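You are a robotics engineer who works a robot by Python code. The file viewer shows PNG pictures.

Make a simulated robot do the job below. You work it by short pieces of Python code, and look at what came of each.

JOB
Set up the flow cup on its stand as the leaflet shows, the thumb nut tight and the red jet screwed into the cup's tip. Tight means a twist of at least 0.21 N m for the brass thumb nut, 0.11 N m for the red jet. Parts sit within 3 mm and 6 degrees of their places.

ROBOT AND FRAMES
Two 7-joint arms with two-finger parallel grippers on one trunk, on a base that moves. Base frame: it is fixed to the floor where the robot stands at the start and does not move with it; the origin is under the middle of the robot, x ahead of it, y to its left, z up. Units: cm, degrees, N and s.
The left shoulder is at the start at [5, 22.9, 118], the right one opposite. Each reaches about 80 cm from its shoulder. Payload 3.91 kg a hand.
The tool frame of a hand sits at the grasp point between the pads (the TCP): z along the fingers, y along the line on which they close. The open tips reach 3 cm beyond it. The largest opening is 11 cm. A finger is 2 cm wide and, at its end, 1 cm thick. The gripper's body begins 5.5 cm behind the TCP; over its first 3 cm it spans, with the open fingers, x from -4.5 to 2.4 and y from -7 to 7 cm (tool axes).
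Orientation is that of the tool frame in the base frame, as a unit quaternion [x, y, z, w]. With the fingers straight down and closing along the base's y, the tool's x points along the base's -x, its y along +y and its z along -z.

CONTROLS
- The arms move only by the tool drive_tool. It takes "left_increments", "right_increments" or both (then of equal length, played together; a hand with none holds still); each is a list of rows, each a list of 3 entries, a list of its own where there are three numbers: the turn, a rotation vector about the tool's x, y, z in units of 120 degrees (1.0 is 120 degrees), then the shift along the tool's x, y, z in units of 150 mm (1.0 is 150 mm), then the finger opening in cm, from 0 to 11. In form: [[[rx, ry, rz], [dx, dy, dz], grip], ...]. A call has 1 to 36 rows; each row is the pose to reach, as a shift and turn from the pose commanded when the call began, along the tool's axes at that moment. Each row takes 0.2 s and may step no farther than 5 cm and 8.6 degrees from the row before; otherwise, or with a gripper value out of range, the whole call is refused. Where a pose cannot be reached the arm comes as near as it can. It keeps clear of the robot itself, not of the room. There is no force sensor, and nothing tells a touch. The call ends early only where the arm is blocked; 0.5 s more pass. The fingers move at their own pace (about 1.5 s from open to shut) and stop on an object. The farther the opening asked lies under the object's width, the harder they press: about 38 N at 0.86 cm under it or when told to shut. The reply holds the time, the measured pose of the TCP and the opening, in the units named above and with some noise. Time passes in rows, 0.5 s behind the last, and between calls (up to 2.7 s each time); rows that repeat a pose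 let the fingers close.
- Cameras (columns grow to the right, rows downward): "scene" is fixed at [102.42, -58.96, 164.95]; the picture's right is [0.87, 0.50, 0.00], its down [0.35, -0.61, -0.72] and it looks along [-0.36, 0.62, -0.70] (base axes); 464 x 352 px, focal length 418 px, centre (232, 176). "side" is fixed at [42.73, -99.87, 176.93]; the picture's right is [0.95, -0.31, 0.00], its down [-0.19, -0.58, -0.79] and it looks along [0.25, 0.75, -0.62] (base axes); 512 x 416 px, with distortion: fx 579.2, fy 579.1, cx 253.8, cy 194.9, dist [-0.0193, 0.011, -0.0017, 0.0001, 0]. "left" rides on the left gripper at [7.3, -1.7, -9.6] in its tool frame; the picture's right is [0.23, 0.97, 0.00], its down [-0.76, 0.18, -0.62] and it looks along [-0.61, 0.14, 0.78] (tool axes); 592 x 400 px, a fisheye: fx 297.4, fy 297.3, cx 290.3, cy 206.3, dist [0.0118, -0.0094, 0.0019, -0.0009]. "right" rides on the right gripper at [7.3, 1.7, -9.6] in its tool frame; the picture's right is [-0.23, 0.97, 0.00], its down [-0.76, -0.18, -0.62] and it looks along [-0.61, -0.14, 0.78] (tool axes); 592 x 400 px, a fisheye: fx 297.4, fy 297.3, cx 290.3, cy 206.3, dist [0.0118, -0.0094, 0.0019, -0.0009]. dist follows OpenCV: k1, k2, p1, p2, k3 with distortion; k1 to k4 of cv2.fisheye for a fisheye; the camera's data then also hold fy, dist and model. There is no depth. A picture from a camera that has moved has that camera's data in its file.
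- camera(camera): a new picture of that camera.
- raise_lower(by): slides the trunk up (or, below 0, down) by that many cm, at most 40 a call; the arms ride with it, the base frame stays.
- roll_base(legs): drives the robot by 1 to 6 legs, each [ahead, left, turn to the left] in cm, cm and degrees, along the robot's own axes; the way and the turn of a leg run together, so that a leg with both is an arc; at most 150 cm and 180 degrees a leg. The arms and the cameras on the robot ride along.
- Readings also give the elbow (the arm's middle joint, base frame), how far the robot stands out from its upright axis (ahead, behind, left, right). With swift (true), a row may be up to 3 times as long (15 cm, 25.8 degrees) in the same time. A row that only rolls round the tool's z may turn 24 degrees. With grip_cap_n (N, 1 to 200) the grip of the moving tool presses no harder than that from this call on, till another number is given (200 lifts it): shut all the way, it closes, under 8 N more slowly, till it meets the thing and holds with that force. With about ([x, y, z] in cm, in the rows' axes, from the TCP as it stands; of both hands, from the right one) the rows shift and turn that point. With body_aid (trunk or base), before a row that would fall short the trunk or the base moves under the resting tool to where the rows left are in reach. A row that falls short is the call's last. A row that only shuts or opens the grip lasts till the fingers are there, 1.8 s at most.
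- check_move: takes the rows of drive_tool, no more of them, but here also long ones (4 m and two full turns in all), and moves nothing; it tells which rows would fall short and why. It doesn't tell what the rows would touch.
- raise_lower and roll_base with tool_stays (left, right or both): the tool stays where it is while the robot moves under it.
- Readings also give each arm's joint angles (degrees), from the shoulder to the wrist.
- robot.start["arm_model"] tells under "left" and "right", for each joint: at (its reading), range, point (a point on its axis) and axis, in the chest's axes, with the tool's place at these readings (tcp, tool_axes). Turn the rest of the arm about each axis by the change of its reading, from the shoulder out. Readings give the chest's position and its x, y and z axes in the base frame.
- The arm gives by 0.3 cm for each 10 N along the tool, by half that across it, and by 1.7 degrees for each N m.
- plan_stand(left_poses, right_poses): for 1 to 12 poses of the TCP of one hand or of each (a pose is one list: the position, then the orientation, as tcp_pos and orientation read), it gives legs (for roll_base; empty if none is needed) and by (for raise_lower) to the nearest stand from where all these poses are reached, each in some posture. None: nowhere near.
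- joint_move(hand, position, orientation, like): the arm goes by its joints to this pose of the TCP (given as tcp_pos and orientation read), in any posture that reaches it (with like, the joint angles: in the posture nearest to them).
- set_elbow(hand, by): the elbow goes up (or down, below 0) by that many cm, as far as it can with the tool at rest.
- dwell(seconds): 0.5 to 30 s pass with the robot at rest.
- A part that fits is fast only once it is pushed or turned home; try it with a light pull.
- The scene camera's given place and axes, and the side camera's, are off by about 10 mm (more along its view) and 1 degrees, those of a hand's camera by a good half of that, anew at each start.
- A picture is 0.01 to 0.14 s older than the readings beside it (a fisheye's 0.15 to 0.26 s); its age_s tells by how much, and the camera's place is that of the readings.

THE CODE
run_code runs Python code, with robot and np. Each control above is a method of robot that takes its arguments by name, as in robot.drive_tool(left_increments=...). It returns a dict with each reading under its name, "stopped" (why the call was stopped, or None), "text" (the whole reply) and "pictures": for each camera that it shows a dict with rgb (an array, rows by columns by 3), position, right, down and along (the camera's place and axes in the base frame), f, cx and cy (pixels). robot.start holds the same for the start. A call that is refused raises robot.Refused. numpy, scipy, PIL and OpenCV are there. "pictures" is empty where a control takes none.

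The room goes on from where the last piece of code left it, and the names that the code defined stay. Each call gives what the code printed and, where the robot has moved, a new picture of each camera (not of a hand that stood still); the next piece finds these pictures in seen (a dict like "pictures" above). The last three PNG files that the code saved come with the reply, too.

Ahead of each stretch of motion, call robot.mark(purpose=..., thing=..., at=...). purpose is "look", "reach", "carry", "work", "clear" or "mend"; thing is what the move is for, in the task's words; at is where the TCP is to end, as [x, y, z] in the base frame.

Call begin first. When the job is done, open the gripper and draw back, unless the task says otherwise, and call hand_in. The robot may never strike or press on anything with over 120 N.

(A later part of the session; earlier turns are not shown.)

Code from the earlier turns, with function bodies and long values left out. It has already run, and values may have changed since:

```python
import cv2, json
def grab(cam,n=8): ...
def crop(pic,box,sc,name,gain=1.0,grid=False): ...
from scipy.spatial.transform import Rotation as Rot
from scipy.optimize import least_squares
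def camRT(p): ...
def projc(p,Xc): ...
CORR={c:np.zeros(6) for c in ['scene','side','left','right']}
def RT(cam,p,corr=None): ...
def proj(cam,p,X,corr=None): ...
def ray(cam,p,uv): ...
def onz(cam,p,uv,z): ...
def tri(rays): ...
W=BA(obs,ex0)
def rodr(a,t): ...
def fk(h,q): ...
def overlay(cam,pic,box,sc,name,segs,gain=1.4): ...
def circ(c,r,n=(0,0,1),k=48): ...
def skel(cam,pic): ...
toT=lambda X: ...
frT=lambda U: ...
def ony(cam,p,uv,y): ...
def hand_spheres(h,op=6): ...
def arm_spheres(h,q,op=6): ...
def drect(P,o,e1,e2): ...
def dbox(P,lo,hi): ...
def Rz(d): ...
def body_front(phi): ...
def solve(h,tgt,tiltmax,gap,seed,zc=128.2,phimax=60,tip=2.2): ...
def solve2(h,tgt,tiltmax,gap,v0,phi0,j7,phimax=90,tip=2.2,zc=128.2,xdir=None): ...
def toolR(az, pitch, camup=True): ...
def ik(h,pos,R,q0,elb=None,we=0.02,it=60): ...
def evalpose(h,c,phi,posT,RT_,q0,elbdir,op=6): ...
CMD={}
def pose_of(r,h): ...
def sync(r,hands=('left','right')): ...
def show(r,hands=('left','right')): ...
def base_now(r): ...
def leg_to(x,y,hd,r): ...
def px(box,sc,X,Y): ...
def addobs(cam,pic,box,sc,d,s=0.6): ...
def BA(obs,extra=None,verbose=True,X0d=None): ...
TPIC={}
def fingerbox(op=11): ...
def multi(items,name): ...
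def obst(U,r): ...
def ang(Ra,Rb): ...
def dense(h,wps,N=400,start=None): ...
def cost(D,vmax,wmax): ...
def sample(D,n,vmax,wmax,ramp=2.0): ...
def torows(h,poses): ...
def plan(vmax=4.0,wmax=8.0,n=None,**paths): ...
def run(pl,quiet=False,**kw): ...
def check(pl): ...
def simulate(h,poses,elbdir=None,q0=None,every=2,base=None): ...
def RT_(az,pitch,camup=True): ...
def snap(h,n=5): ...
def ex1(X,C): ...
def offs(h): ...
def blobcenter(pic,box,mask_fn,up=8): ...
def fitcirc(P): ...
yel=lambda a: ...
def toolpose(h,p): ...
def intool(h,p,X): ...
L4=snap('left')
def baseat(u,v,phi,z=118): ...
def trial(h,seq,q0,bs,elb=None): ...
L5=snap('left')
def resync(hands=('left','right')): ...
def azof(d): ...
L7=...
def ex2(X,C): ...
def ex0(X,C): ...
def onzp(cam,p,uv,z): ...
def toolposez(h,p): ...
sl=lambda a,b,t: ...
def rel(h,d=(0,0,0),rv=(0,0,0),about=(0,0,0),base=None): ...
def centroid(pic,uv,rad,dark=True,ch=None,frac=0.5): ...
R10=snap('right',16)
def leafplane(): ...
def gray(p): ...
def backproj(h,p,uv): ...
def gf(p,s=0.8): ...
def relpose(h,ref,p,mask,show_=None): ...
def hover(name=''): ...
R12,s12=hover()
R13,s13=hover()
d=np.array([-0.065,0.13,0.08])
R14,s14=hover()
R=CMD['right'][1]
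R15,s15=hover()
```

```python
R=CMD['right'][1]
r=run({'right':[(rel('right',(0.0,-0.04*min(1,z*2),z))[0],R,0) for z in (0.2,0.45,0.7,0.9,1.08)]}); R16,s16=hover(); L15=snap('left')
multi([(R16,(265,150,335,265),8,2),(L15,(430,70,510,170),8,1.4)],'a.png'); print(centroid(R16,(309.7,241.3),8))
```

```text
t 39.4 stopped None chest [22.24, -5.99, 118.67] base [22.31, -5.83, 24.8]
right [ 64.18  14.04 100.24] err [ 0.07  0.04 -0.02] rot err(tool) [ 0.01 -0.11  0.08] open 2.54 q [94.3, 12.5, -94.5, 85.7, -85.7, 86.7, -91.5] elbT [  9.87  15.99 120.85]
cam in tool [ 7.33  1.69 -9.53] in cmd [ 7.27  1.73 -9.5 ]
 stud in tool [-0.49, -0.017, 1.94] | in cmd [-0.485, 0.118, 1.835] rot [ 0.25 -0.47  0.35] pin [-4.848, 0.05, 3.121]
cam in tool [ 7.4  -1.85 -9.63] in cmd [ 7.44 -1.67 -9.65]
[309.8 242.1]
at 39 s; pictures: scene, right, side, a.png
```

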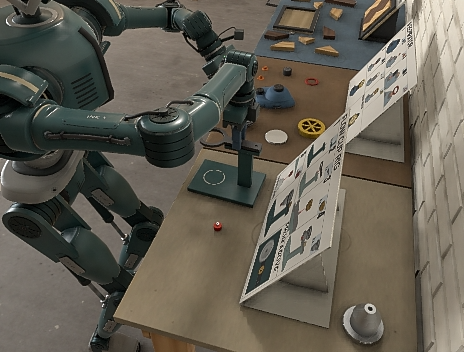

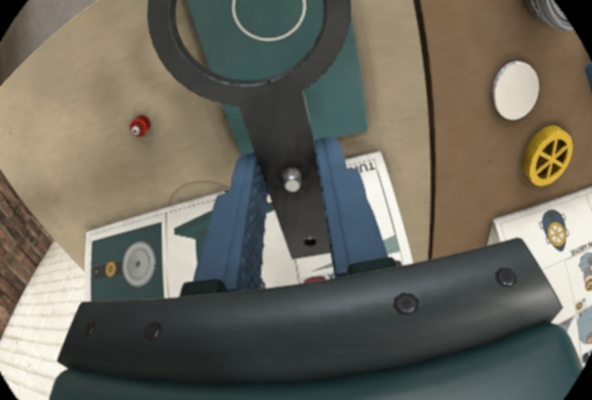

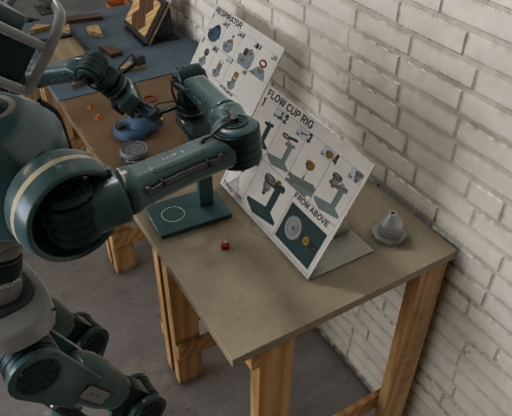

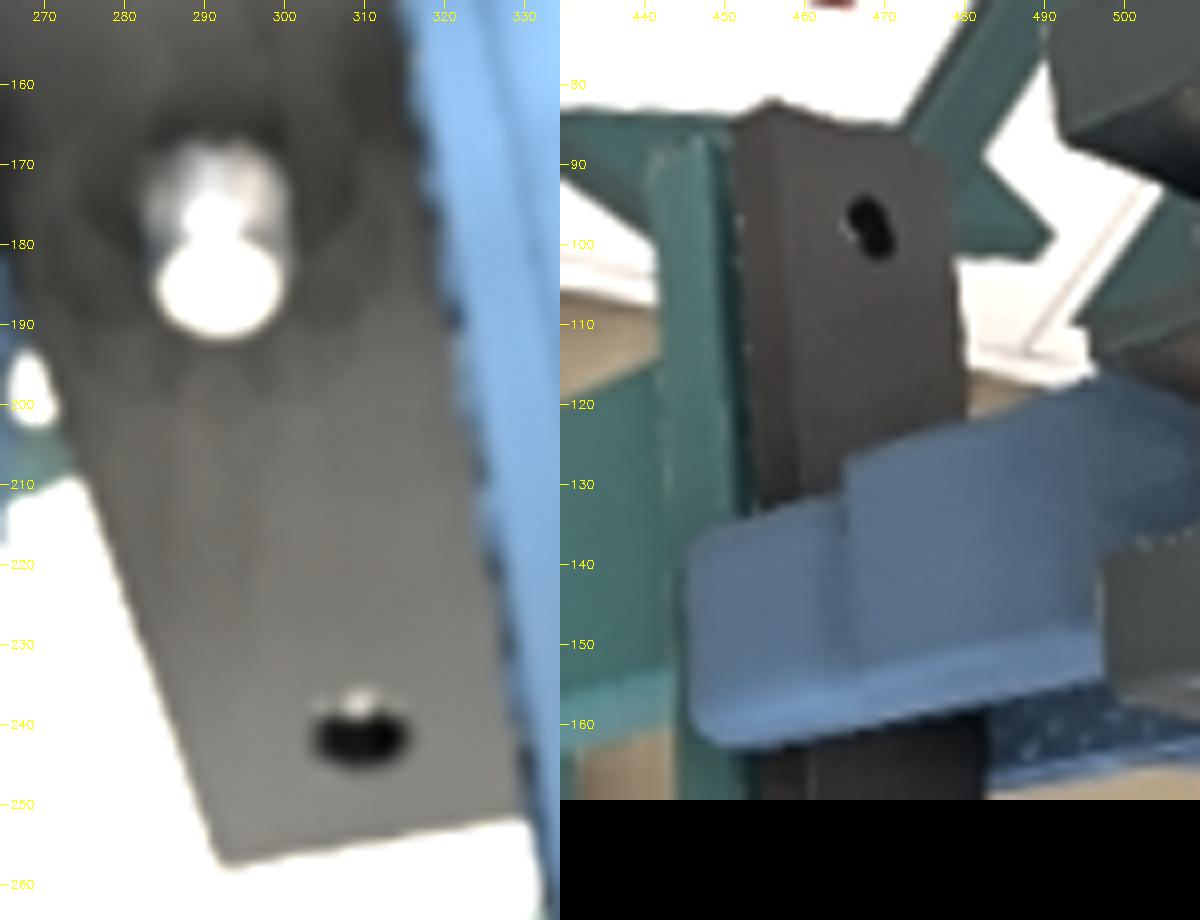

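```python
R=CMD['right'][1]
robot.mark(purpose='work',thing='ring arm',at=(CMD['right'][0]-[0,0,0.5]).tolist())
r=run({'right':[(rel('right',(0.0,0,z))[0],R,0) for z in (0.2,0.45,0.65,0.8)]}); R17,s17=hover(); L16=snap('left')
multi([(R17,(265,150,335,265),8,1.5),(L16,(430,70,510,200),8,1.4)],'a.png'); print(centroid(R17,(309.7,241.3),8))
```

```text
t 40.4 stopped None chest [22.24, -5.99, 118.71] base [22.31, -5.83, 24.8]
right [64.23 14.14 99.99] err [0.12 0.14 0.53] rot err(tool) [-0.02  0.23  0.08] open 2.54 q [93.9, 12.3, -94.6, 85.1, -85.7, 86.6, -91.9] elbT [ 10.38  16.06 120.46]
cam in tool [ 7.28  1.68 -9.53] in cmd [  7.1    1.81 -10.09]
 stud in tool [-0.461, -0.072, 1.546] | in cmd [-0.485, 0.118, 1.035] rot [ 0.28 -0.07  0.31] pin [-4.828, -0.007, 2.696]
cam in tool [ 7.32 -1.83 -9.5 ] in cmd [ 7.34 -1.61 -9.57]
[313.37 243.56]
at 40 s; pictures: scene, side, a.png
```

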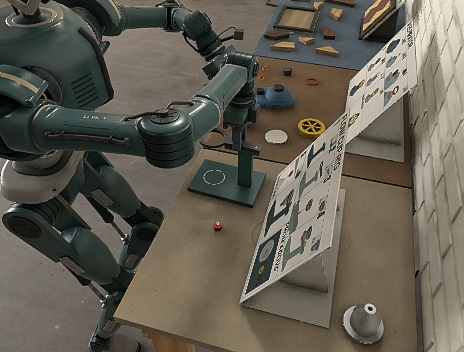

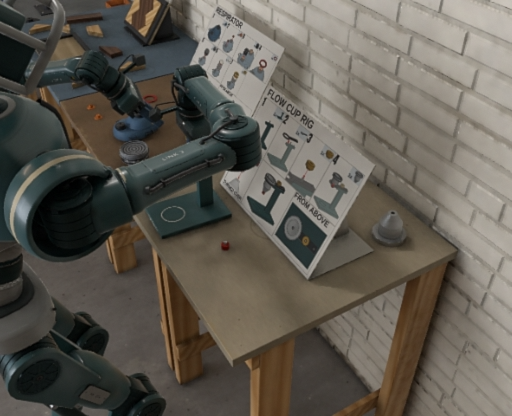

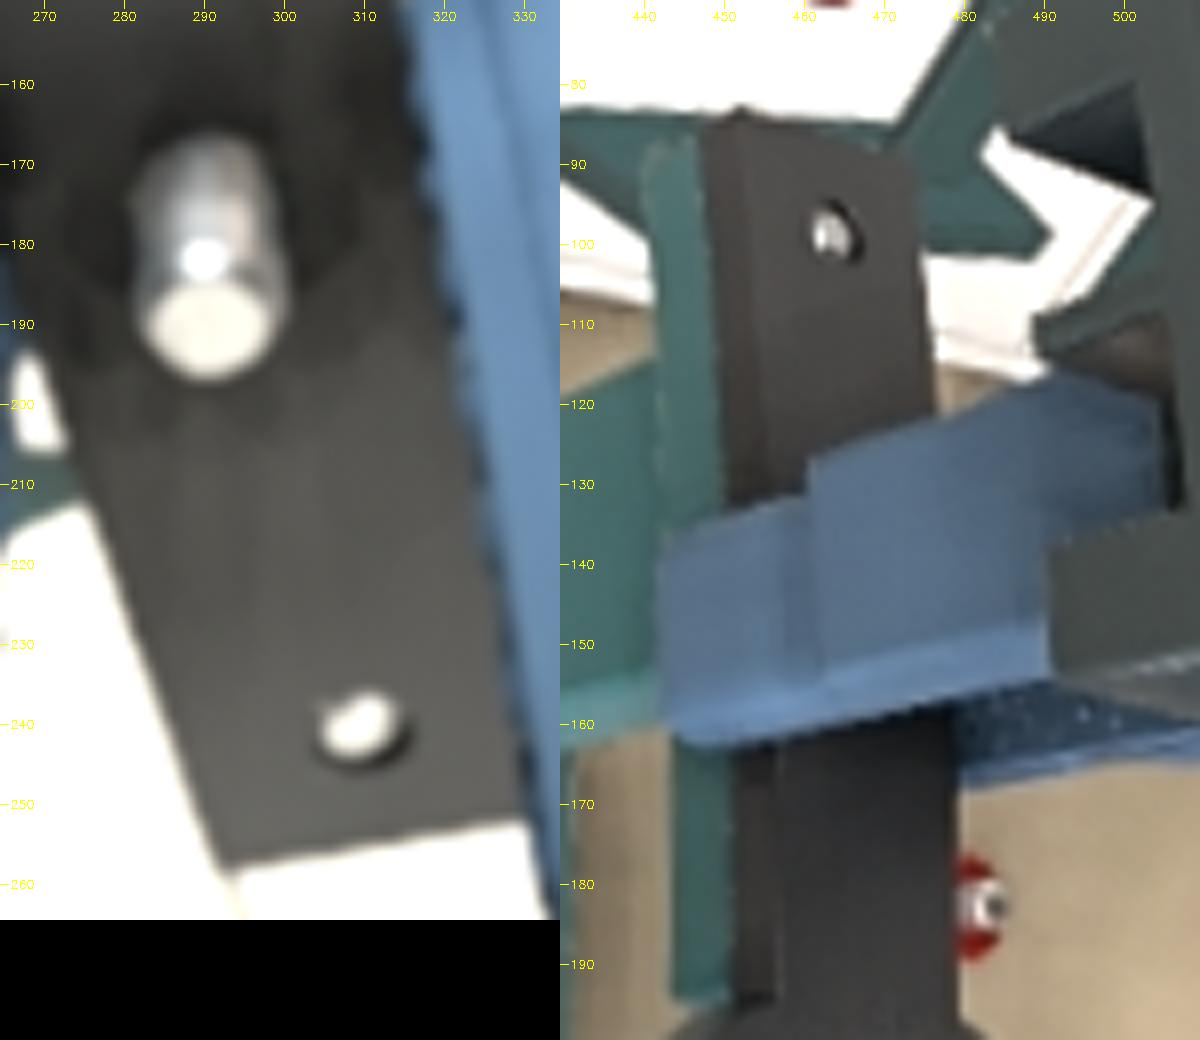

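```python
Lavg=dict(TPIC['left']); Lavg['rgb']=(L5['rgb']+L7['rgb']+L16['rgb'])/3
multi([(L5,(280,166,312,198),18,1.2),(L16,(280,166,312,198),18,1.4)],'a.png')
cn=blobcenter(L5,(255,140,335,225),lambda a:(a[...,0]>1.9*a[...,2])&(a[...,0]>50))
up=toolpose('left',L4)[1].T@np.array([0,0,1.]); print(up)
def onplane(h,p,uv,P0_,n):
    t,d=ray(h,p,uv); return t+d*(((np.array(P0_)-t)@n)/(d@n))[:,None]
e1=np.array([0,1.,0]); e1-=up*(e1@up); e1/=np.linalg.norm(e1); e2=np.cross(e1,up)
for hh in (-2.0,-1.7,-1.4,-1.1):
    X=onplane('left',TPIC['left'],cn,up*hh,up); c_,r_=fitcirc(np.c_[X@e1,X@e2]); C=up*hh+c_[0]*e1+c_[1]*e2
    print(hh,C,round(r_,3),proj('left',TPIC['left'],[C,C-1.5*up]).round(1).tolist())
```

```text
[ 0.65 -0.   -0.76]
-2.0 [-0.27  0.11  2.39] 1.536 [[296.2, 182.5], [291.4, 185.1]]
-1.7 [-0.11  0.06  2.14] 1.503 [[296.2, 182.5], [291.3, 185.1]]
-1.4 [0.06 0.02 1.89] 1.47 [[296.2, 182.5], [291.2, 185.2]]
-1.1 [ 0.22 -0.03  1.63] 1.438 [[296.2, 182.5], [291.1, 185.3]]
at 40 s; pictures: a.png
```

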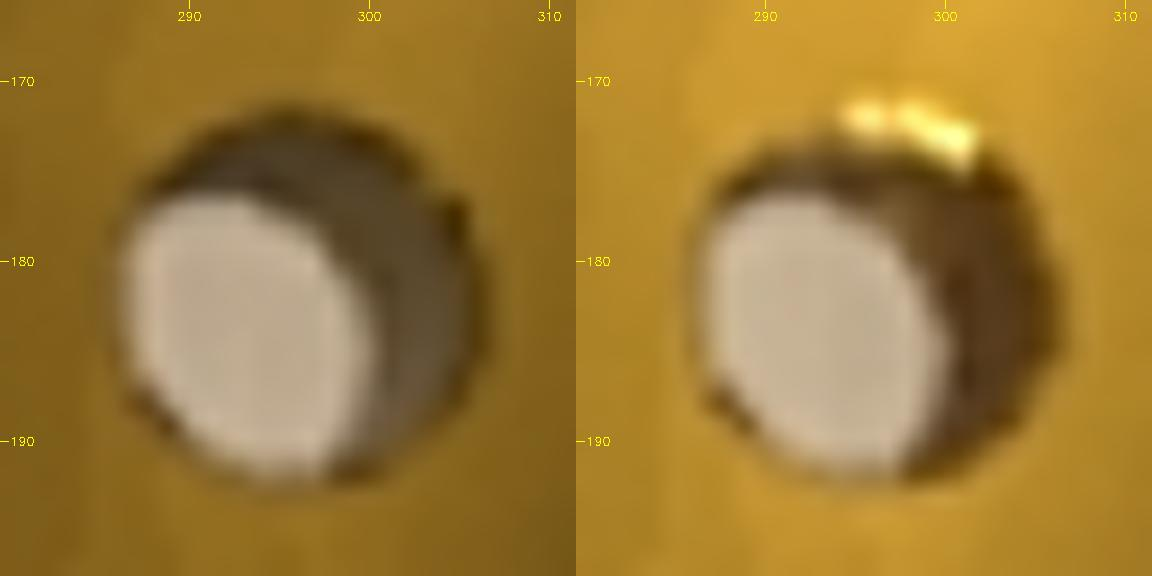

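```python
NB=np.array([-0.975,0.03,3.12]); NT=np.array([0.0,0.03,1.98])
pitchN=np.degrees(np.arctan2(0.76,0.65)); print(pitchN)
RL=RT_(10,pitchN); tgt=W['stud']+[0,0,0.55]-RL@NB
p0,R0,_=CMD['right']
plR=[(p0+[0,0,0.3],R0,3.5),(p0+[0,0,0.55],R0,4.5),(p0+[0,0,0.6],R0,4.5)]
CMDs=list(CMD['right']); CMD['right']=list(plR[-1])
pr=plan(right=[(p0+[0,0,4.5],None,5.5),(frT([12,33,106]),RT_(130,65),8),(frT([11,24,103]),RT_(75,25),11)])['right']; CMD['right']=CMDs
plR+=pr; print(len(plR)); simulate('right',plR,every=3)
pL=plan(left=[(0.3*CMD['left'][0]+0.7*tgt+[0,0,1.8],RL,0),(tgt,RL,0)],vmax=2.5)['left']; print(len(pL))
plL=[tuple(CMD['left'])]*(len(plR)-len(pL))+pL
q=simulate('left',pL,every=3)
sw=[(W['stud']-RT_(a,pitchN)@NB,RT_(a,pitchN),0) for a in range(10,-91,-10)]; q=simulate('left',sw,q0=q,every=3)
sw=[(W['stud']-RT_(-80,a)@NB,RT_(-80,a),0) for a in range(50,91,10)]; q=simulate('left',sw,q0=q,every=4)
print(robot.check_move(right_increments=torows('right',plR),left_increments=torows('left',plL))['text'])
```

```text
49.460848258516556
21
0 [ 14.  46. 100.] [ 94.  12. -95.  86. -86.  86. -92.] 0.0 {'stand': -0.7} [ 10.  16. 121.]
3 [ 14.  46. 101.] [ 95.  13. -94.  86. -85.  87. -92.] 0.0 {'stand': -0.1} [ 10.  16. 121.]
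6 [ 14.  43. 105.] [ 96.  19. -89.  88. -77.  90. -81.] 0.0 {'stand': 3.1} [ 10.  13. 122.]
9 [ 13.  36. 106.] [ 94.  36. -86. 100. -69.  86. -65.] 0.0 {'stand': 5.1} [  8.   3. 121.]
12 [ 12.  31. 106.] [ 89.  54. -83. 110. -65.  75. -54.] 0.0 {'stand': 8.9} [  4.  -5. 119.]
15 [ 11.  27. 105.] [ 82.  71. -81. 121. -62.  56. -51.] 0.0 {} [ -3. -12. 117.]
18 [ 11.  25. 104.] [ 72.  85. -83. 128. -55.  31. -54.] 0.0 {} [-10. -15. 118.]
20 [ 11.  24. 103.] [ 68.  88. -85. 130. -49.  22. -59.] 0.0 {} [-12. -16. 118.]
9
0 [ 10.  60. 104.] [  59.   53.  -55.  131. -128.   81.   47.] 0.0 {} [-18.  86. 109.]
3 [ 12.  54. 104.] [  64.   35.  -62.  127. -140.   98.   65.] 0.0 {'stand': 4.9} [-11.  80. 108.]
6 [ 13.  47. 103.] [  66.   18.  -68.  119. -148.  107.   76.] 0.0 {'stand': 1.7} [ -6.  73. 107.]
8 [ 14.  46. 102.] [  65.   15.  -71.  116. -150.  106.   77.] 0.0 {'stand': 0.3} [ -5.  71. 106.]
0 [ 14.  46. 101.] [  64.   16.  -71.  116. -151.  105.   77.] 0.0 {'stand': -0.2} [ -5.  71. 106.]
3 [ 14.  46. 101.] [  64.   29.  -69.  120. -137.   81.   49.] 0.0 {'stand': -0.2} [ -9.  77. 107.]
6 [ 14.  47. 101.] [  66.   36.  -67.  113. -111.   64.    9.] 0.0 {'stand': -0.2} [-11.  80. 109.]
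9 [ 15.  47. 101.] [ 68.  32. -66.  97. -84.  70. -35.] 0.0 {'stand': -0.2} [ -9.  79. 109.]
10 [ 15.  47. 101.] [ 69.  29. -66.  90. -79.  75. -48.] 0.0 {'stand': -0.2} [ -8.  78. 110.]
0 [ 15.  47. 101.] [ 69.  32. -67.  97. -84.  70. -35.] 0.0 {'stand': -0.2} [ -9.  79. 110.]
4 [ 15.  45. 102.] [ 87.  12. -83.  84. -93.  96. -20.] 0.0 {'stand': -0.7} [ -2.  69. 117.]
every row is in reach
at 40 s; pictures: scene, side
```

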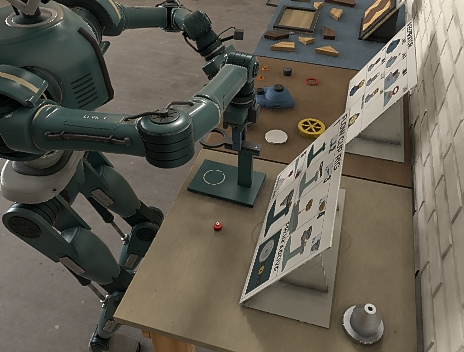

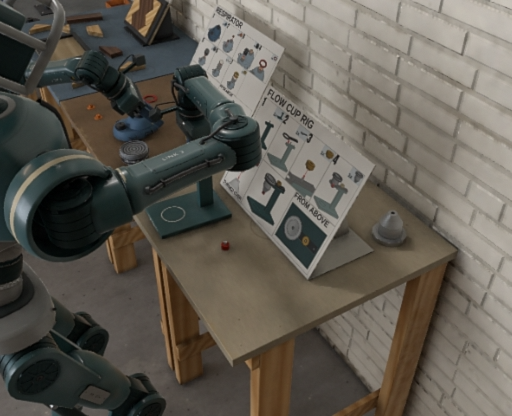

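```python
robot.mark(purpose='clear',thing='ring arm',at=plR[-1][0].tolist())
r=run({'right':plR})
RL=RT_(-5,pitchN); tgt=W['stud']+[0,0,0.55]-RL@NB
robot.mark(purpose='carry',thing='brass thumb nut',at=(tgt-[0,0,0.8]).tolist())
r=run(plan(left=[(0.3*CMD['left'][0]+0.7*tgt+[0,0,1.5],RL,0),(tgt,RL,0)],vmax=2.5))
L17=snap('left',10); R18=snap('right',10)
multi([(L17,(276,162,316,202),14,1.4),(L17,(200,60,400,300),3,1.2)],'a.png')
uv=proj('right',R18,W['stud'])[0].astype(int); print(uv); crop(R18,(uv[0]-70,max(0,uv[1]-60),uv[0]+70,uv[1]+60),7,'b.png',1.2,10)
```

```text
t 45.2 stopped None chest [22.38, -5.91, 118.25] base [22.31, -5.83, 24.8]
right [ 65.57  -7.92 103.14] err [ 0.14 -0.03  0.14] rot err(tool) [-0.04 -0.14  0.01] open 10.97 q [68.7, 88.9, -84.4, 130.7, -49.4, 23.0, -57.6] elbT [-12.03 -15.76 117.72]
t 47.2 stopped None chest [22.18, -5.95, 118.5] base [22.31, -5.83, 24.8]
left [ 63.45  13.78 102.09] err [ 0.16 -0.28  0.11] rot err(tool) [-0.21  0.03  0.22] open 2.89 q [64.6, 21.3, -68.7, 118.9, -144.8, 95.0, 63.6] elbT [ -6.55  73.56 106.4 ]
cam in tool [ 7.26 -1.84 -9.49] in cmd [ 7.43 -1.55 -9.49]
cam in tool [ 7.07  1.62 -9.73] in cmd [ 7.18  1.77 -9.79]
[257  27]
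at 47 s; pictures: scene, right, left, side, a.png, b.png
```

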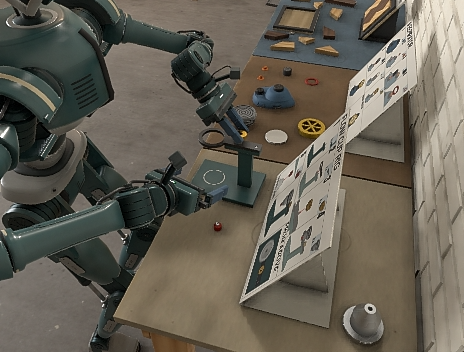

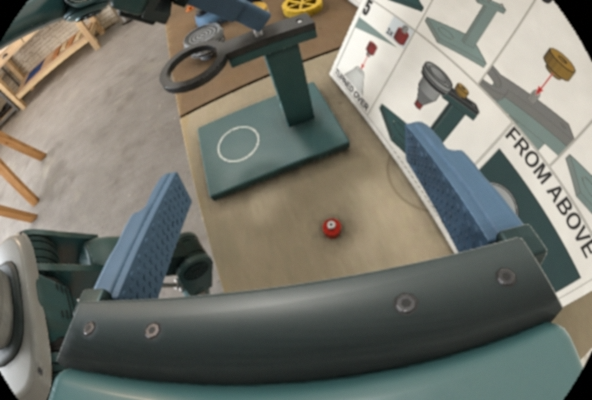

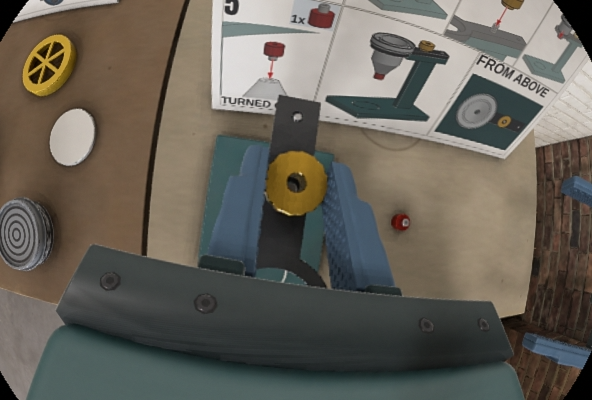

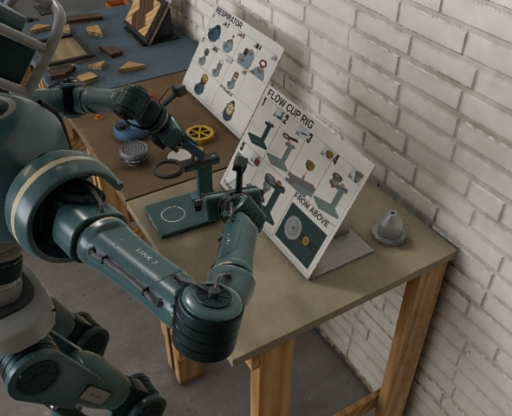

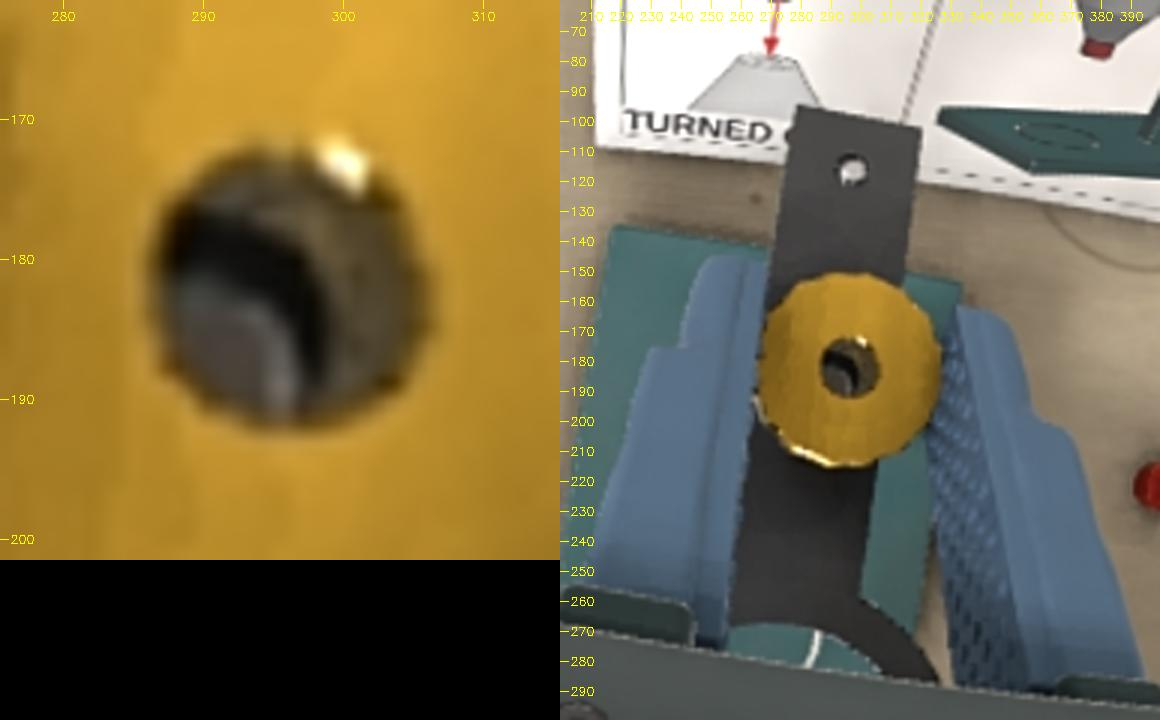

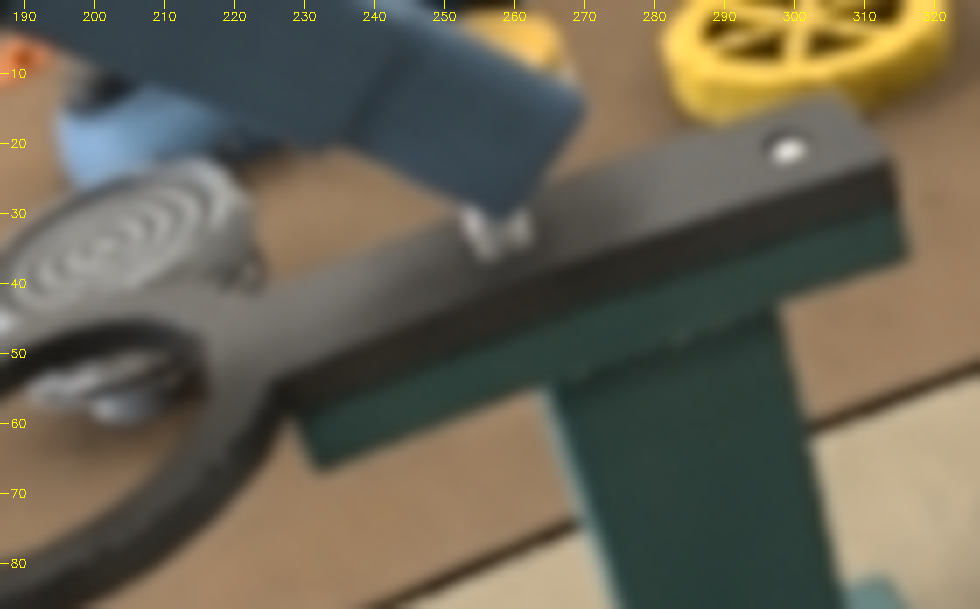

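```python
def studoff(uv,gap):
    X=onplane('left',TPIC['left'],uv,NB-gap*up,up)[0]; C=onplane('left',TPIC['left'],(291.2,185.1),NB,up)[0]-gap*up
    d=CMD['left'][1]@(X-C); print('shift needed (base)',d.round(3).tolist()); return d*[1,1,0]
d=studoff((289.4,188.6),0.55)
p,R,_=CMD['left']
r=run({'left':[(p+d*k+[0,0,-z],R,0) for k,z in ((0.6,0.12),(1,0.3),(1,0.42),(1,0.42))]}); L18=snap('left',10)
multi([(L18,(276,162,316,202),15,1.8),(L17,(276,162,316,202),15,1.8)],'a.png')
```

```text
shift needed (base) [-0.137, -0.033, -0.001]
t 48.1 stopped None chest [22.16, -5.95, 118.5] base [22.31, -5.83, 24.8]
left [ 63.15  13.81 101.84] err [-0.   -0.21  0.28] rot err(tool) [-0.07  0.15  0.15] open 2.89 q [64.1, 21.7, -69.0, 119.5, -145.4, 94.8, 63.8] elbT [ -6.69  74.04 106.26]
cam in tool [ 7.43 -1.8  -9.57] in cmd [ 7.57 -1.58 -9.81]
at 48 s; pictures: scene, left, side, a.png
```

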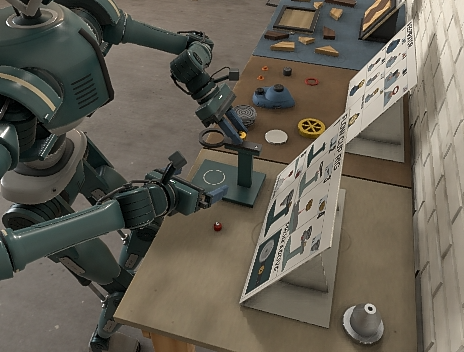

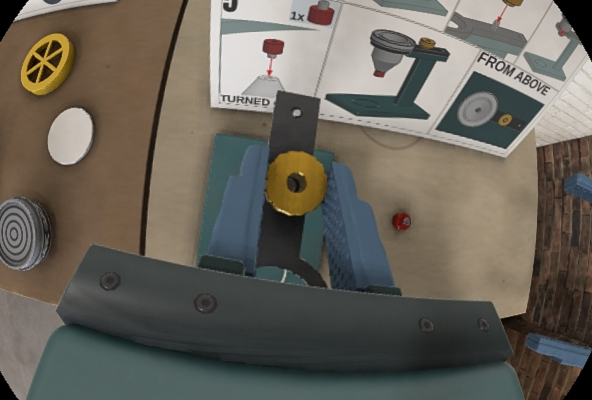

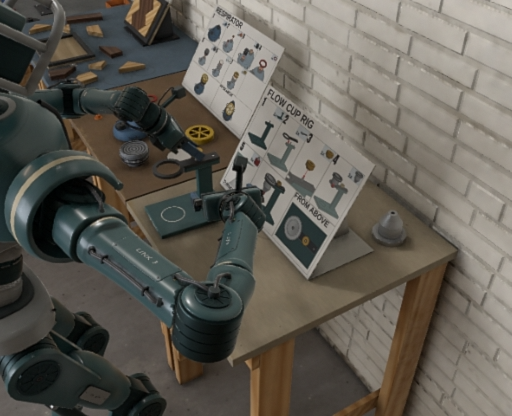

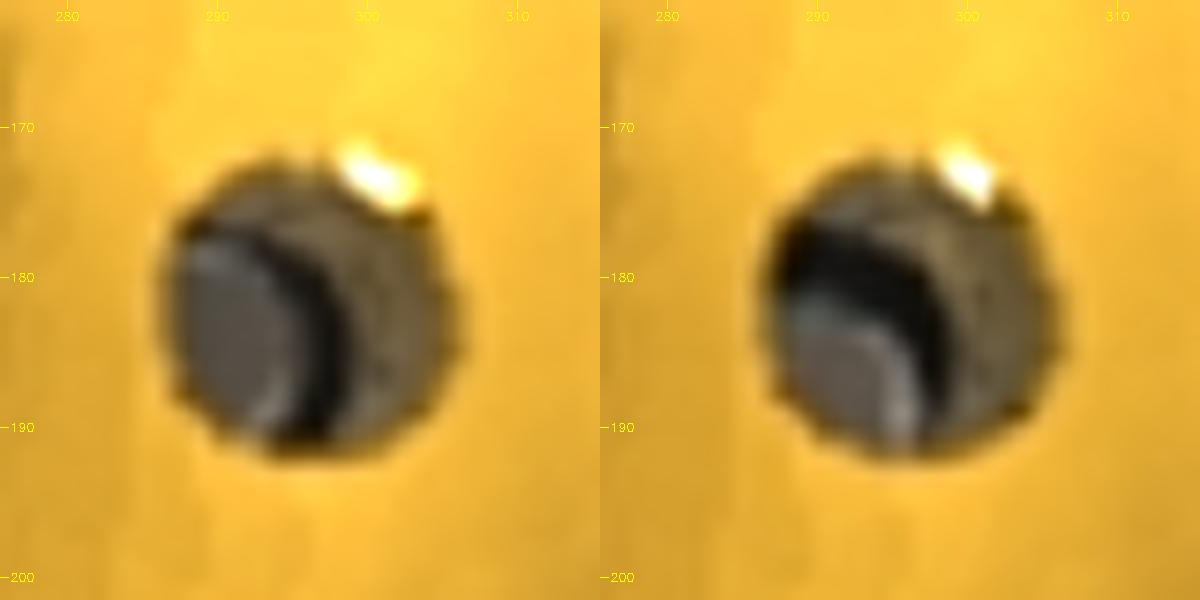

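```python
mL=np.full((400,592),255,np.uint8)
cv2.fillPoly(mL,[np.array([(0,400),(0,290),(85,235),(190,245),(225,165),(240,135),(262,130),(268,85),(330,88),(330,150),(360,160),(410,280),(505,292),(592,330),(592,400)])],0)
mL[:, 540:]=0
def trackL(p,ref=None,mask=None):
    ref=ref or L17; p['nz']=np.array(ref.get('nz',np.zeros(6))); info=relpose('left',ref,p,mL if mask is None else mask)
    tp,tR=toolposez('left',p); cp,cR,_=p['cmd']
    print(info,'nut bottom - stud',(tp+tR@NB-W['stud']).round(3).tolist(),'| cmd',(cp+cR@NB-W['stud']).round(3).tolist(),'rot',np.degrees(Rot.from_matrix(tR@cR.T).as_rotvec()))
# absolute pose of L17 from the fixed features
ptsL=[('spC',centroid(L17,(264.5,125.5),3)),('jet',centroid(L17,(405,222),2)),('pin',(297,116.3)),('bFR',(216.5,134.5)),('bNR',(333.5,153.5)),('stud',(289.4,188.6))]
for n,uv in ptsL: print(n,np.round(uv,1),proj('left',L17,W[n])[0]-uv)
so=least_squares(lambda v:np.r_[np.concatenate([(proj('left',L17,W[n],CORR['left']+v)[0]-uv)/0.7 for n,uv in ptsL]),v/np.array([.12,.12,.12,.08,.08,.08])],np.zeros(6),loss='soft_l1'); L17['nz']=so.x; print(so.x)
tp,tR=toolposez('left',L17); print((tp+tR@NB-W['stud']),(L17['cmd'][0]+L17['cmd'][1]@NB-W['stud']))
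trackL(L18)
```

```text
spC [264.8 126. ] [-69.47   4.9 ]
jet [405.7 222. ] [-0.32  0.2 ]
pin [297.  116.3] [0.29 0.71]
bFR [216.5 134.5] [1.11 0.39]
bNR [333.5 153.5] [0.66 0.84]
stud [289.4 188.6] [ 0.87 -1.18]
[-0.08 -0.   -0.03  0.03 -0.01  0.03]
[0.05 0.02 0.53] [0.   0.   0.55]
(45879, 0.0088) nut bottom - stud [-0.064, -0.121, 0.164] | cmd [-0.137, -0.033, 0.13] rot [ 0.02 -0.17 -0.24]
at 48 s; pictures: none, as the robot has not moved
```

```python
d=studoff((288.9,184.8),0.16)
p,R,_=CMD['left']
r=run({'left':[(p+d*k+[0,0,-z],R,0) for k,z in ((0.9,0.0),(0.9,0.05),(0.9,0.2),(0.9,0.35),(0.9,0.5))]}); L19=snap('left',10); trackL(L19)
multi([(L19,(276,162,316,202),15,1.8),(L18,(276,162,316,202),15,1.8)],'a.png')
```

```text
shift needed (base) [-0.003, 0.1, 0.0]
t 49.3 stopped None chest [22.16, -5.95, 118.51] base [22.31, -5.83, 24.8]
left [ 63.19  13.94 101.34] err [ 0.04 -0.17  0.28] rot err(tool) [-0.1   0.04  0.26] open 2.89 q [63.7, 22.0, -69.3, 119.4, -145.7, 94.3, 63.7] elbT [ -6.92  74.19 106.26]
cam in tool [ 7.29 -1.7  -9.67] in cmd [ 7.49 -1.51 -9.87]
(45879, 0.0099) nut bottom - stud [-0.088, -0.012, -0.278] | cmd [-0.14, 0.057, -0.37] rot [ 0.02 -0.03 -0.25]
at 49 s; pictures: scene, left, side, a.png
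```

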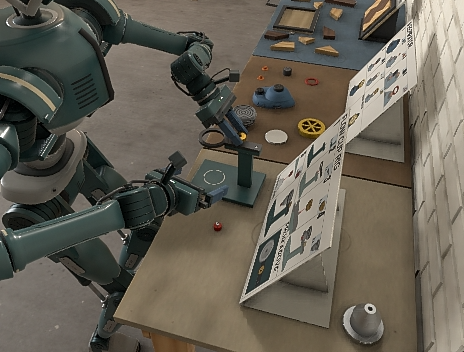

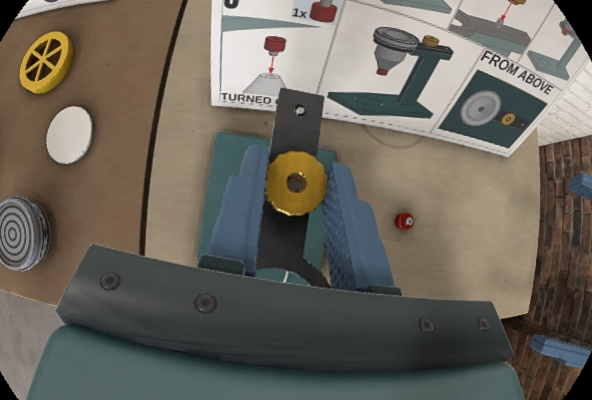

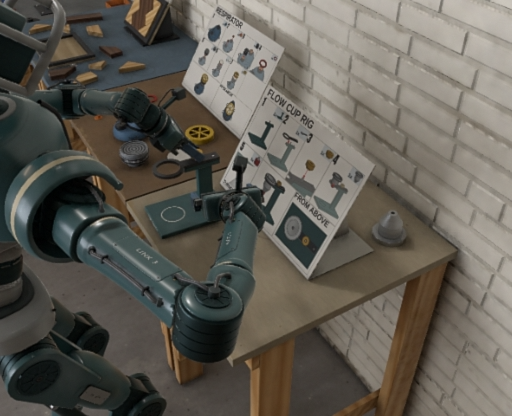

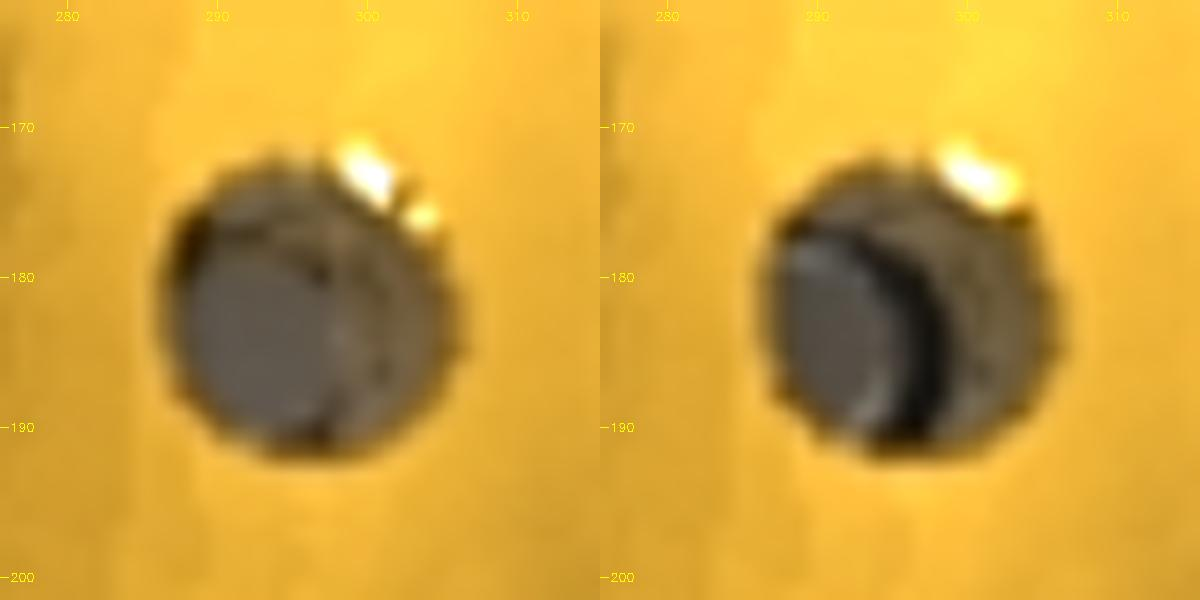

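```python
p,R,_=CMD['left']; C=p+R@NB
rows=[(p-[0,0,0.1],R,0)]
angs=np.cumsum([3,6,8,8,8,8,8,8,8,6,4])
for a in angs:
    Rn=Rz(-a)@R; rows.append((C-Rn@NB-[0,0,0.2+0.05*a/75],Rn,0))
robot.mark(purpose='work',thing='brass thumb nut',at=rows[-1][0].tolist())
r=run({'left':rows}); L20=snap('left',10); R19=snap('right',10)
pm,Rm=offs('left'); print(pm+Rm@NB-W['stud'],CMD['left'][0]+CMD['left'][1]@NB-W['stud'])
multi([(L20,(276,162,316,202),14,1.6),(L20,(200,60,400,300),3,1.2)],'a.png')
multi([(R19,(200,0,320,90),5,1.2),(R18,(200,0,320,90),5,1.2)],'b.png')
```

```text
t 52.1 stopped None chest [22.16, -5.98, 118.5] base [22.31, -5.83, 24.8]
left [ 63.96  15.09 101.25] err [ 0.   -0.36  0.44] rot err(tool) [-0.26  0.71  0.05] open 2.89 q [66.0, 31.9, -62.9, 97.3, -85.6, 71.1, -35.3] elbT [ -9.14  78.79 108.19]
cam in tool [ 7.09 -1.7  -9.8 ] in cmd [  7.51  -1.6  -10.  ]
cam in tool [ 7.07  1.63 -9.72] in cmd [ 7.16  1.75 -9.81]
[-0.07  0.12 -0.15] [-0.14  0.06 -0.62]
at 52 s; pictures: scene, left, side, a.png, b.png
```

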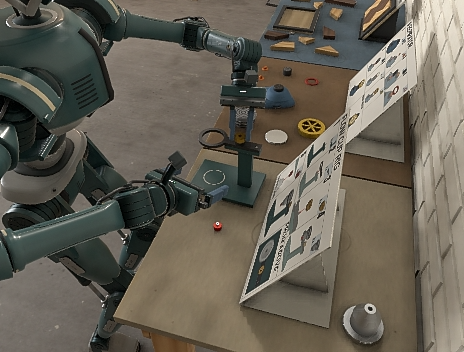

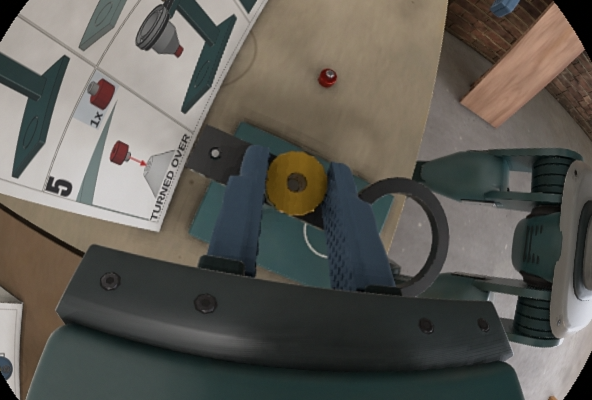

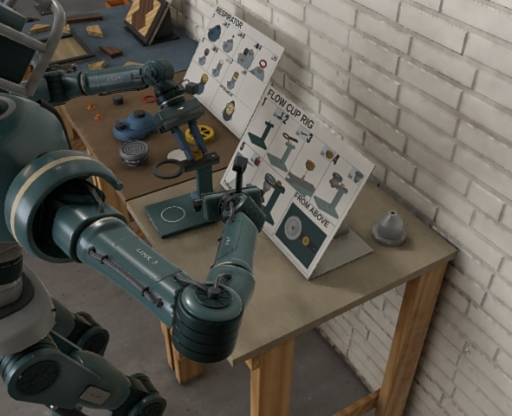

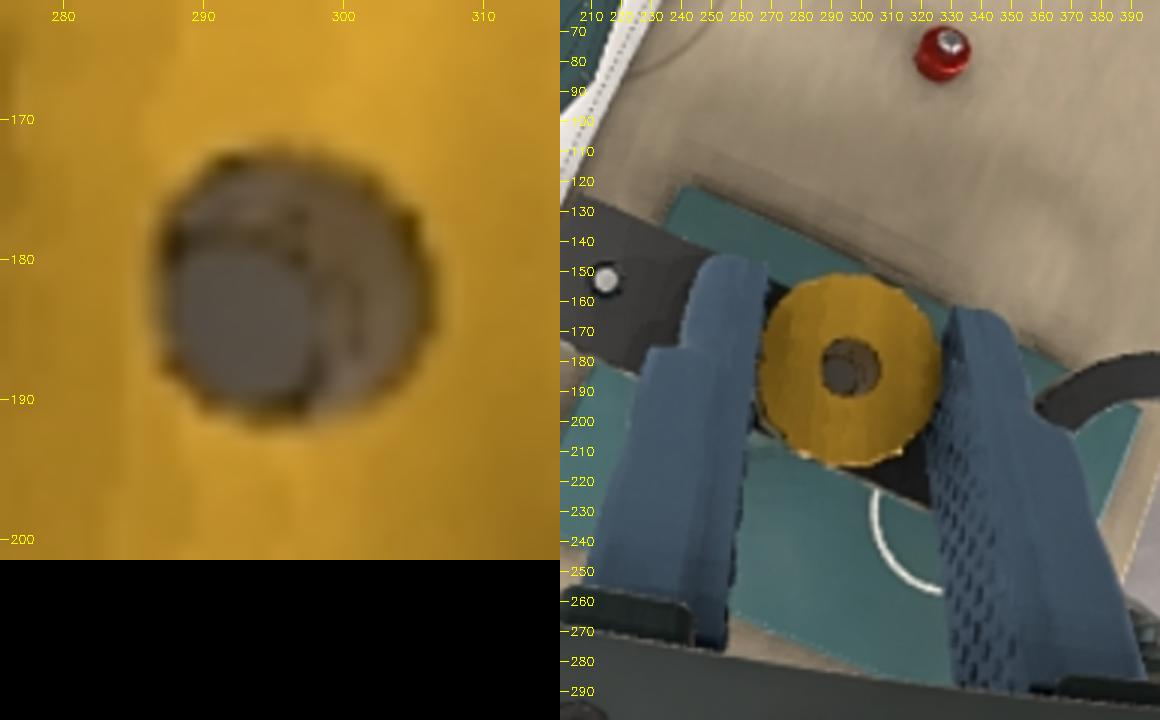

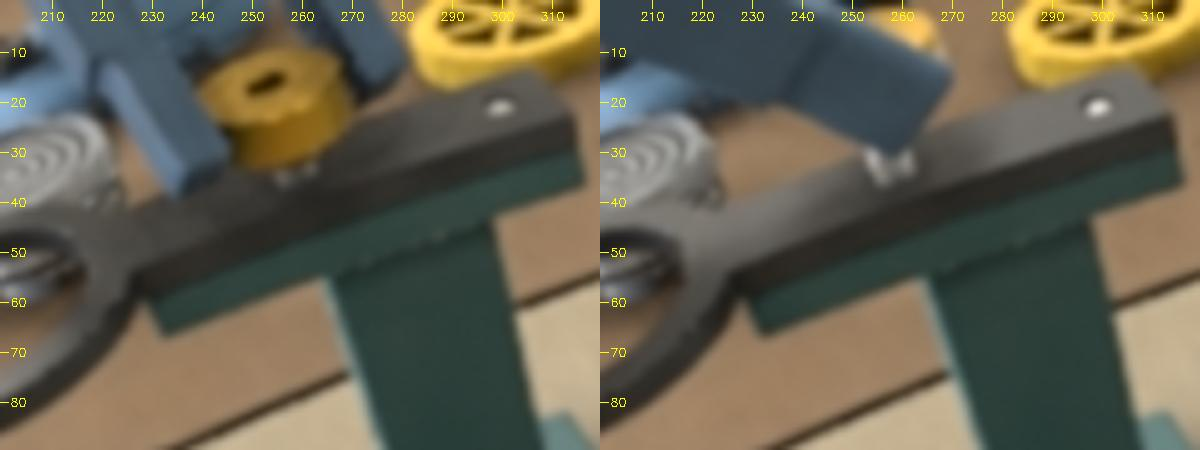

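```python
p,R,_=CMD['left']; C=p+R@NB; azL=azof(R[:,0]); print(azL)
rows=[(p+[0,0,0.25],R,3.6),(p+[0,0,0.35],R,4.6)]
Pv=np.r_[C[:2]+[0.05,0],101.6]
for t in (0.1,0.28,0.48,0.68,0.87,1.0):
    Rn=toolR(azL,pitchN+(90-pitchN)*t); nb=NB*(1-t)+np.array([0,0,3.4])*t
    rows.append((np.r_[C[:2]+[0.05*t,0],C[2]+0.35+(101.6-3.4-C[2]-0.35)*t]-Rn@nb,Rn,4.8))
def rollsteps(total,mx=24):
    n=int(np.ceil(abs(total)/(mx-0.5)+1)); w=np.ones(n); w[0]=w[-1]=0.5
    if n==2: w[:]=1
    return np.cumsum(w)/w.sum()*total
print([round(float(min((pp+RR@np.array([s_,0,3]))[2] for s_ in(-1,1))),2) for pp,RR,g in rows])
q=simulate('left',rows,every=7)
for a in rollsteps(170): rows.append((rows[7][0],Rz(a)@rows[7][1],4.8))
print(robot.check_move(left_increments=torows('left',rows))['text'])
robot.mark(purpose='reach',thing='brass thumb nut',at=Pv.tolist())
r=run({'left':rows}); L21=snap('left',10); R20=snap('right',10)
multi([(L21,(230,110,370,240),5,1.3),(R20,(200,0,320,90),4,1.2)],'a.png')
```

```text
-67.36999999999999
[98.13, 98.23, 98.21, 98.2, 98.24, 98.33, 98.48, 98.6]
0 [ 15.  47. 101.] [ 66.  32. -63.  97. -86.  71. -35.] 0.0 {'stand': -0.6} [ -9.  79. 108.]
7 [ 15.  46. 102.] [ 85.  13. -80.  85. -96.  99. -21.] 0.0 {'stand': -0.6} [ -2.  70. 116.]
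every row is in reach
t 56.0 stopped None chest [22.33, -6.04, 118.17] base [22.31, -5.83, 24.8]
left [ 64.44  14.03 101.73] err [-0.04 -0.22  0.13] rot err(tool) [ 0.02 -0.16  0.13] open 4.84 q [84.5, 12.5, -78.1, 85.5, -96.2, 100.1, 149.3] elbT [ -1.56  70.04 115.58]
cam in tool [ 7.36 -1.62 -9.52] in cmd [ 7.18 -1.69 -9.63]
cam in tool [ 7.08  1.6  -9.72] in cmd [ 7.19  1.76 -9.79]
at 56 s; pictures: scene, left, side, a.png
```

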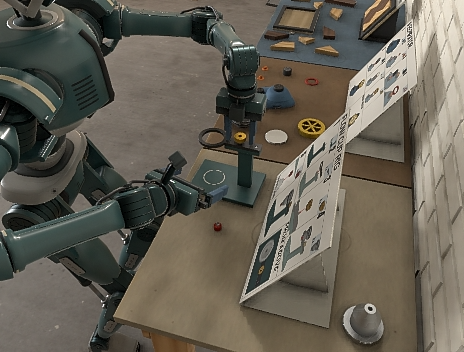

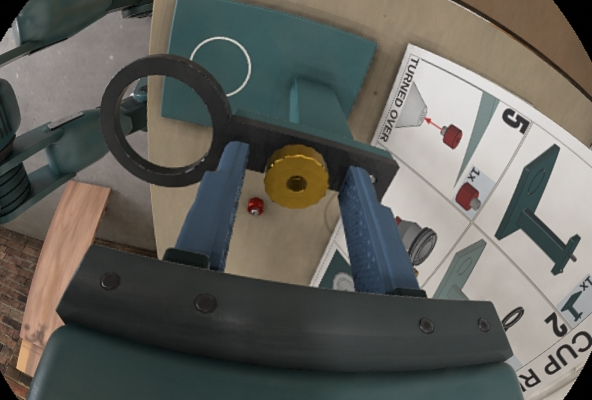

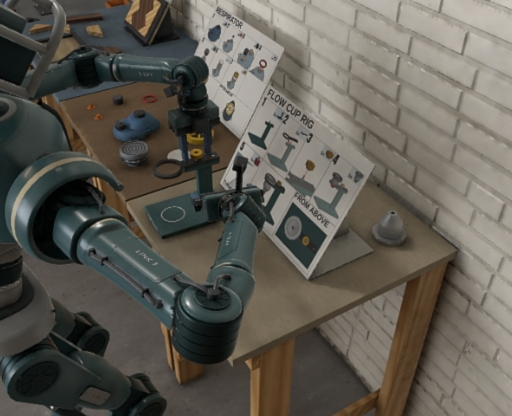

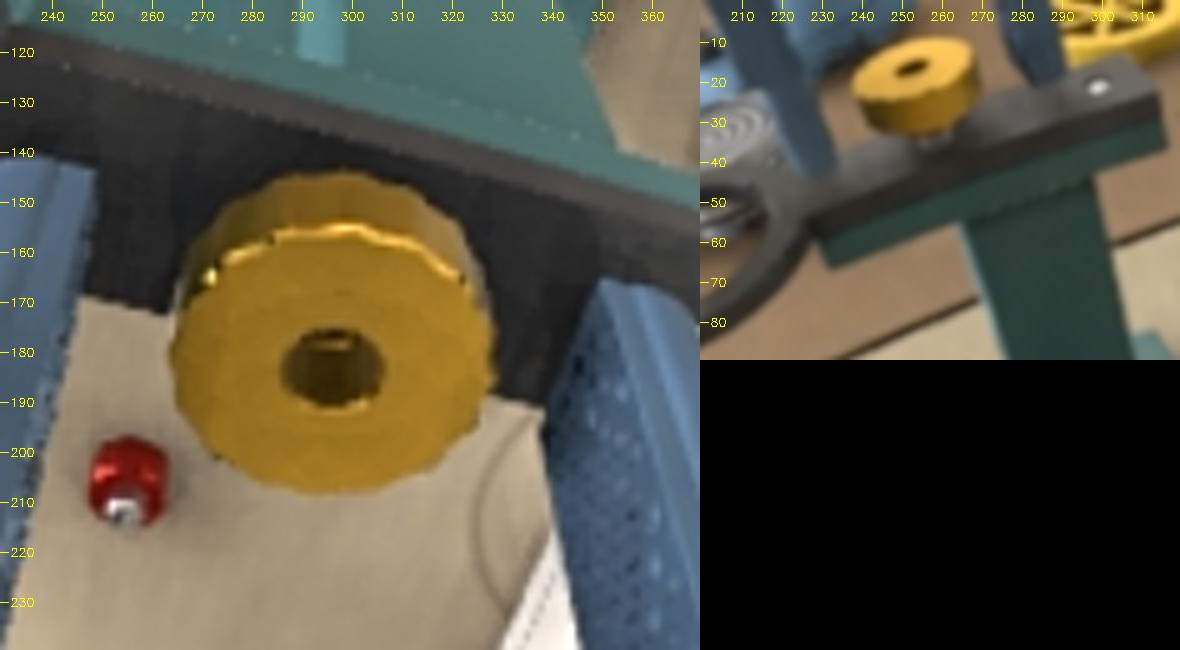

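```python
print(onz('left',TPIC['left'],(296,183.2),1.95))
def nutheight(p):
    c=blobcenter(p,(232,0,276,45),lambda a:(a[...,0]>1.7*a[...,2])&(a[...,0]>110)&(a[...,1]>0.6*a[...,0]))
    return centroid(p,(252.5,c[:,1].min()+7.5),6,frac=0.6), c[:,1].min()
print(nutheight(R20))
def stroke(h,total,dz,grip=0,close=True):
    p,R,g=CMD[h]; rows=[]
    if close: rows.append((p,R,grip))
    p2=p-[0,0,dz]
    if dz: rows.append((p2,R,grip))
    rows+=[(p2,R@Rot.from_euler('z',a,degrees=True).as_matrix(),grip) for a in rollsteps(total)]
    return rows
def torows(h,poses):
    p0,R0,_=CMD[h]; out=[]; prev=np.zeros(3)
    for p,R,g in poses:
        rv=Rot.from_matrix(R0.T@R).as_rotvec(); th=np.linalg.norm(rv)
        if th>1e-6:
            alt=rv*(1-2*np.pi/th)
            if np.linalg.norm(alt-prev)<np.linalg.norm(rv-prev): rv=alt
        prev=rv; out.append([(np.degrees(rv)/120).tolist(),(R0.T@(p-p0)/15).tolist(),float(np.clip(g,0,11))])
    return out
rows=stroke('left',300,0.25)
print(robot.check_move(left_increments=torows('left',rows))['text'])
robot.mark(purpose='work',thing='brass thumb nut',at=rows[-1][0].tolist())
r=run({'left':rows},grip_cap_n=15); L22=snap('left',10); R21=snap('right',10)
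multi([(L22,(230,110,370,240),5,1.3),(R21,(200,0,320,90),4,1.2)],'a.png')
```

```text
[-0.03  0.03  1.95]
(array([250.55,  12.39]), np.float64(6.6875))
every row is in reach
t 60.6 stopped None chest [22.33, -6.04, 118.17] base [22.31, -5.83, 24.8]
left [ 64.52  14.12 101.64] err [ 0.04 -0.13  0.29] rot err(tool) [ 0.19 -0.26  0.12] open 2.93 q [88.8, 13.4, -84.0, 85.6, -91.6, 95.3, -150.5] elbT [ -1.99  70.44 117.92]
cam in tool [ 7.38 -1.53 -9.48] in cmd [ 7.34 -1.6  -9.74]
cam in tool [ 7.08  1.6  -9.72] in cmd [ 7.18  1.76 -9.79]
at 61 s; pictures: scene, left, side, a.png
```

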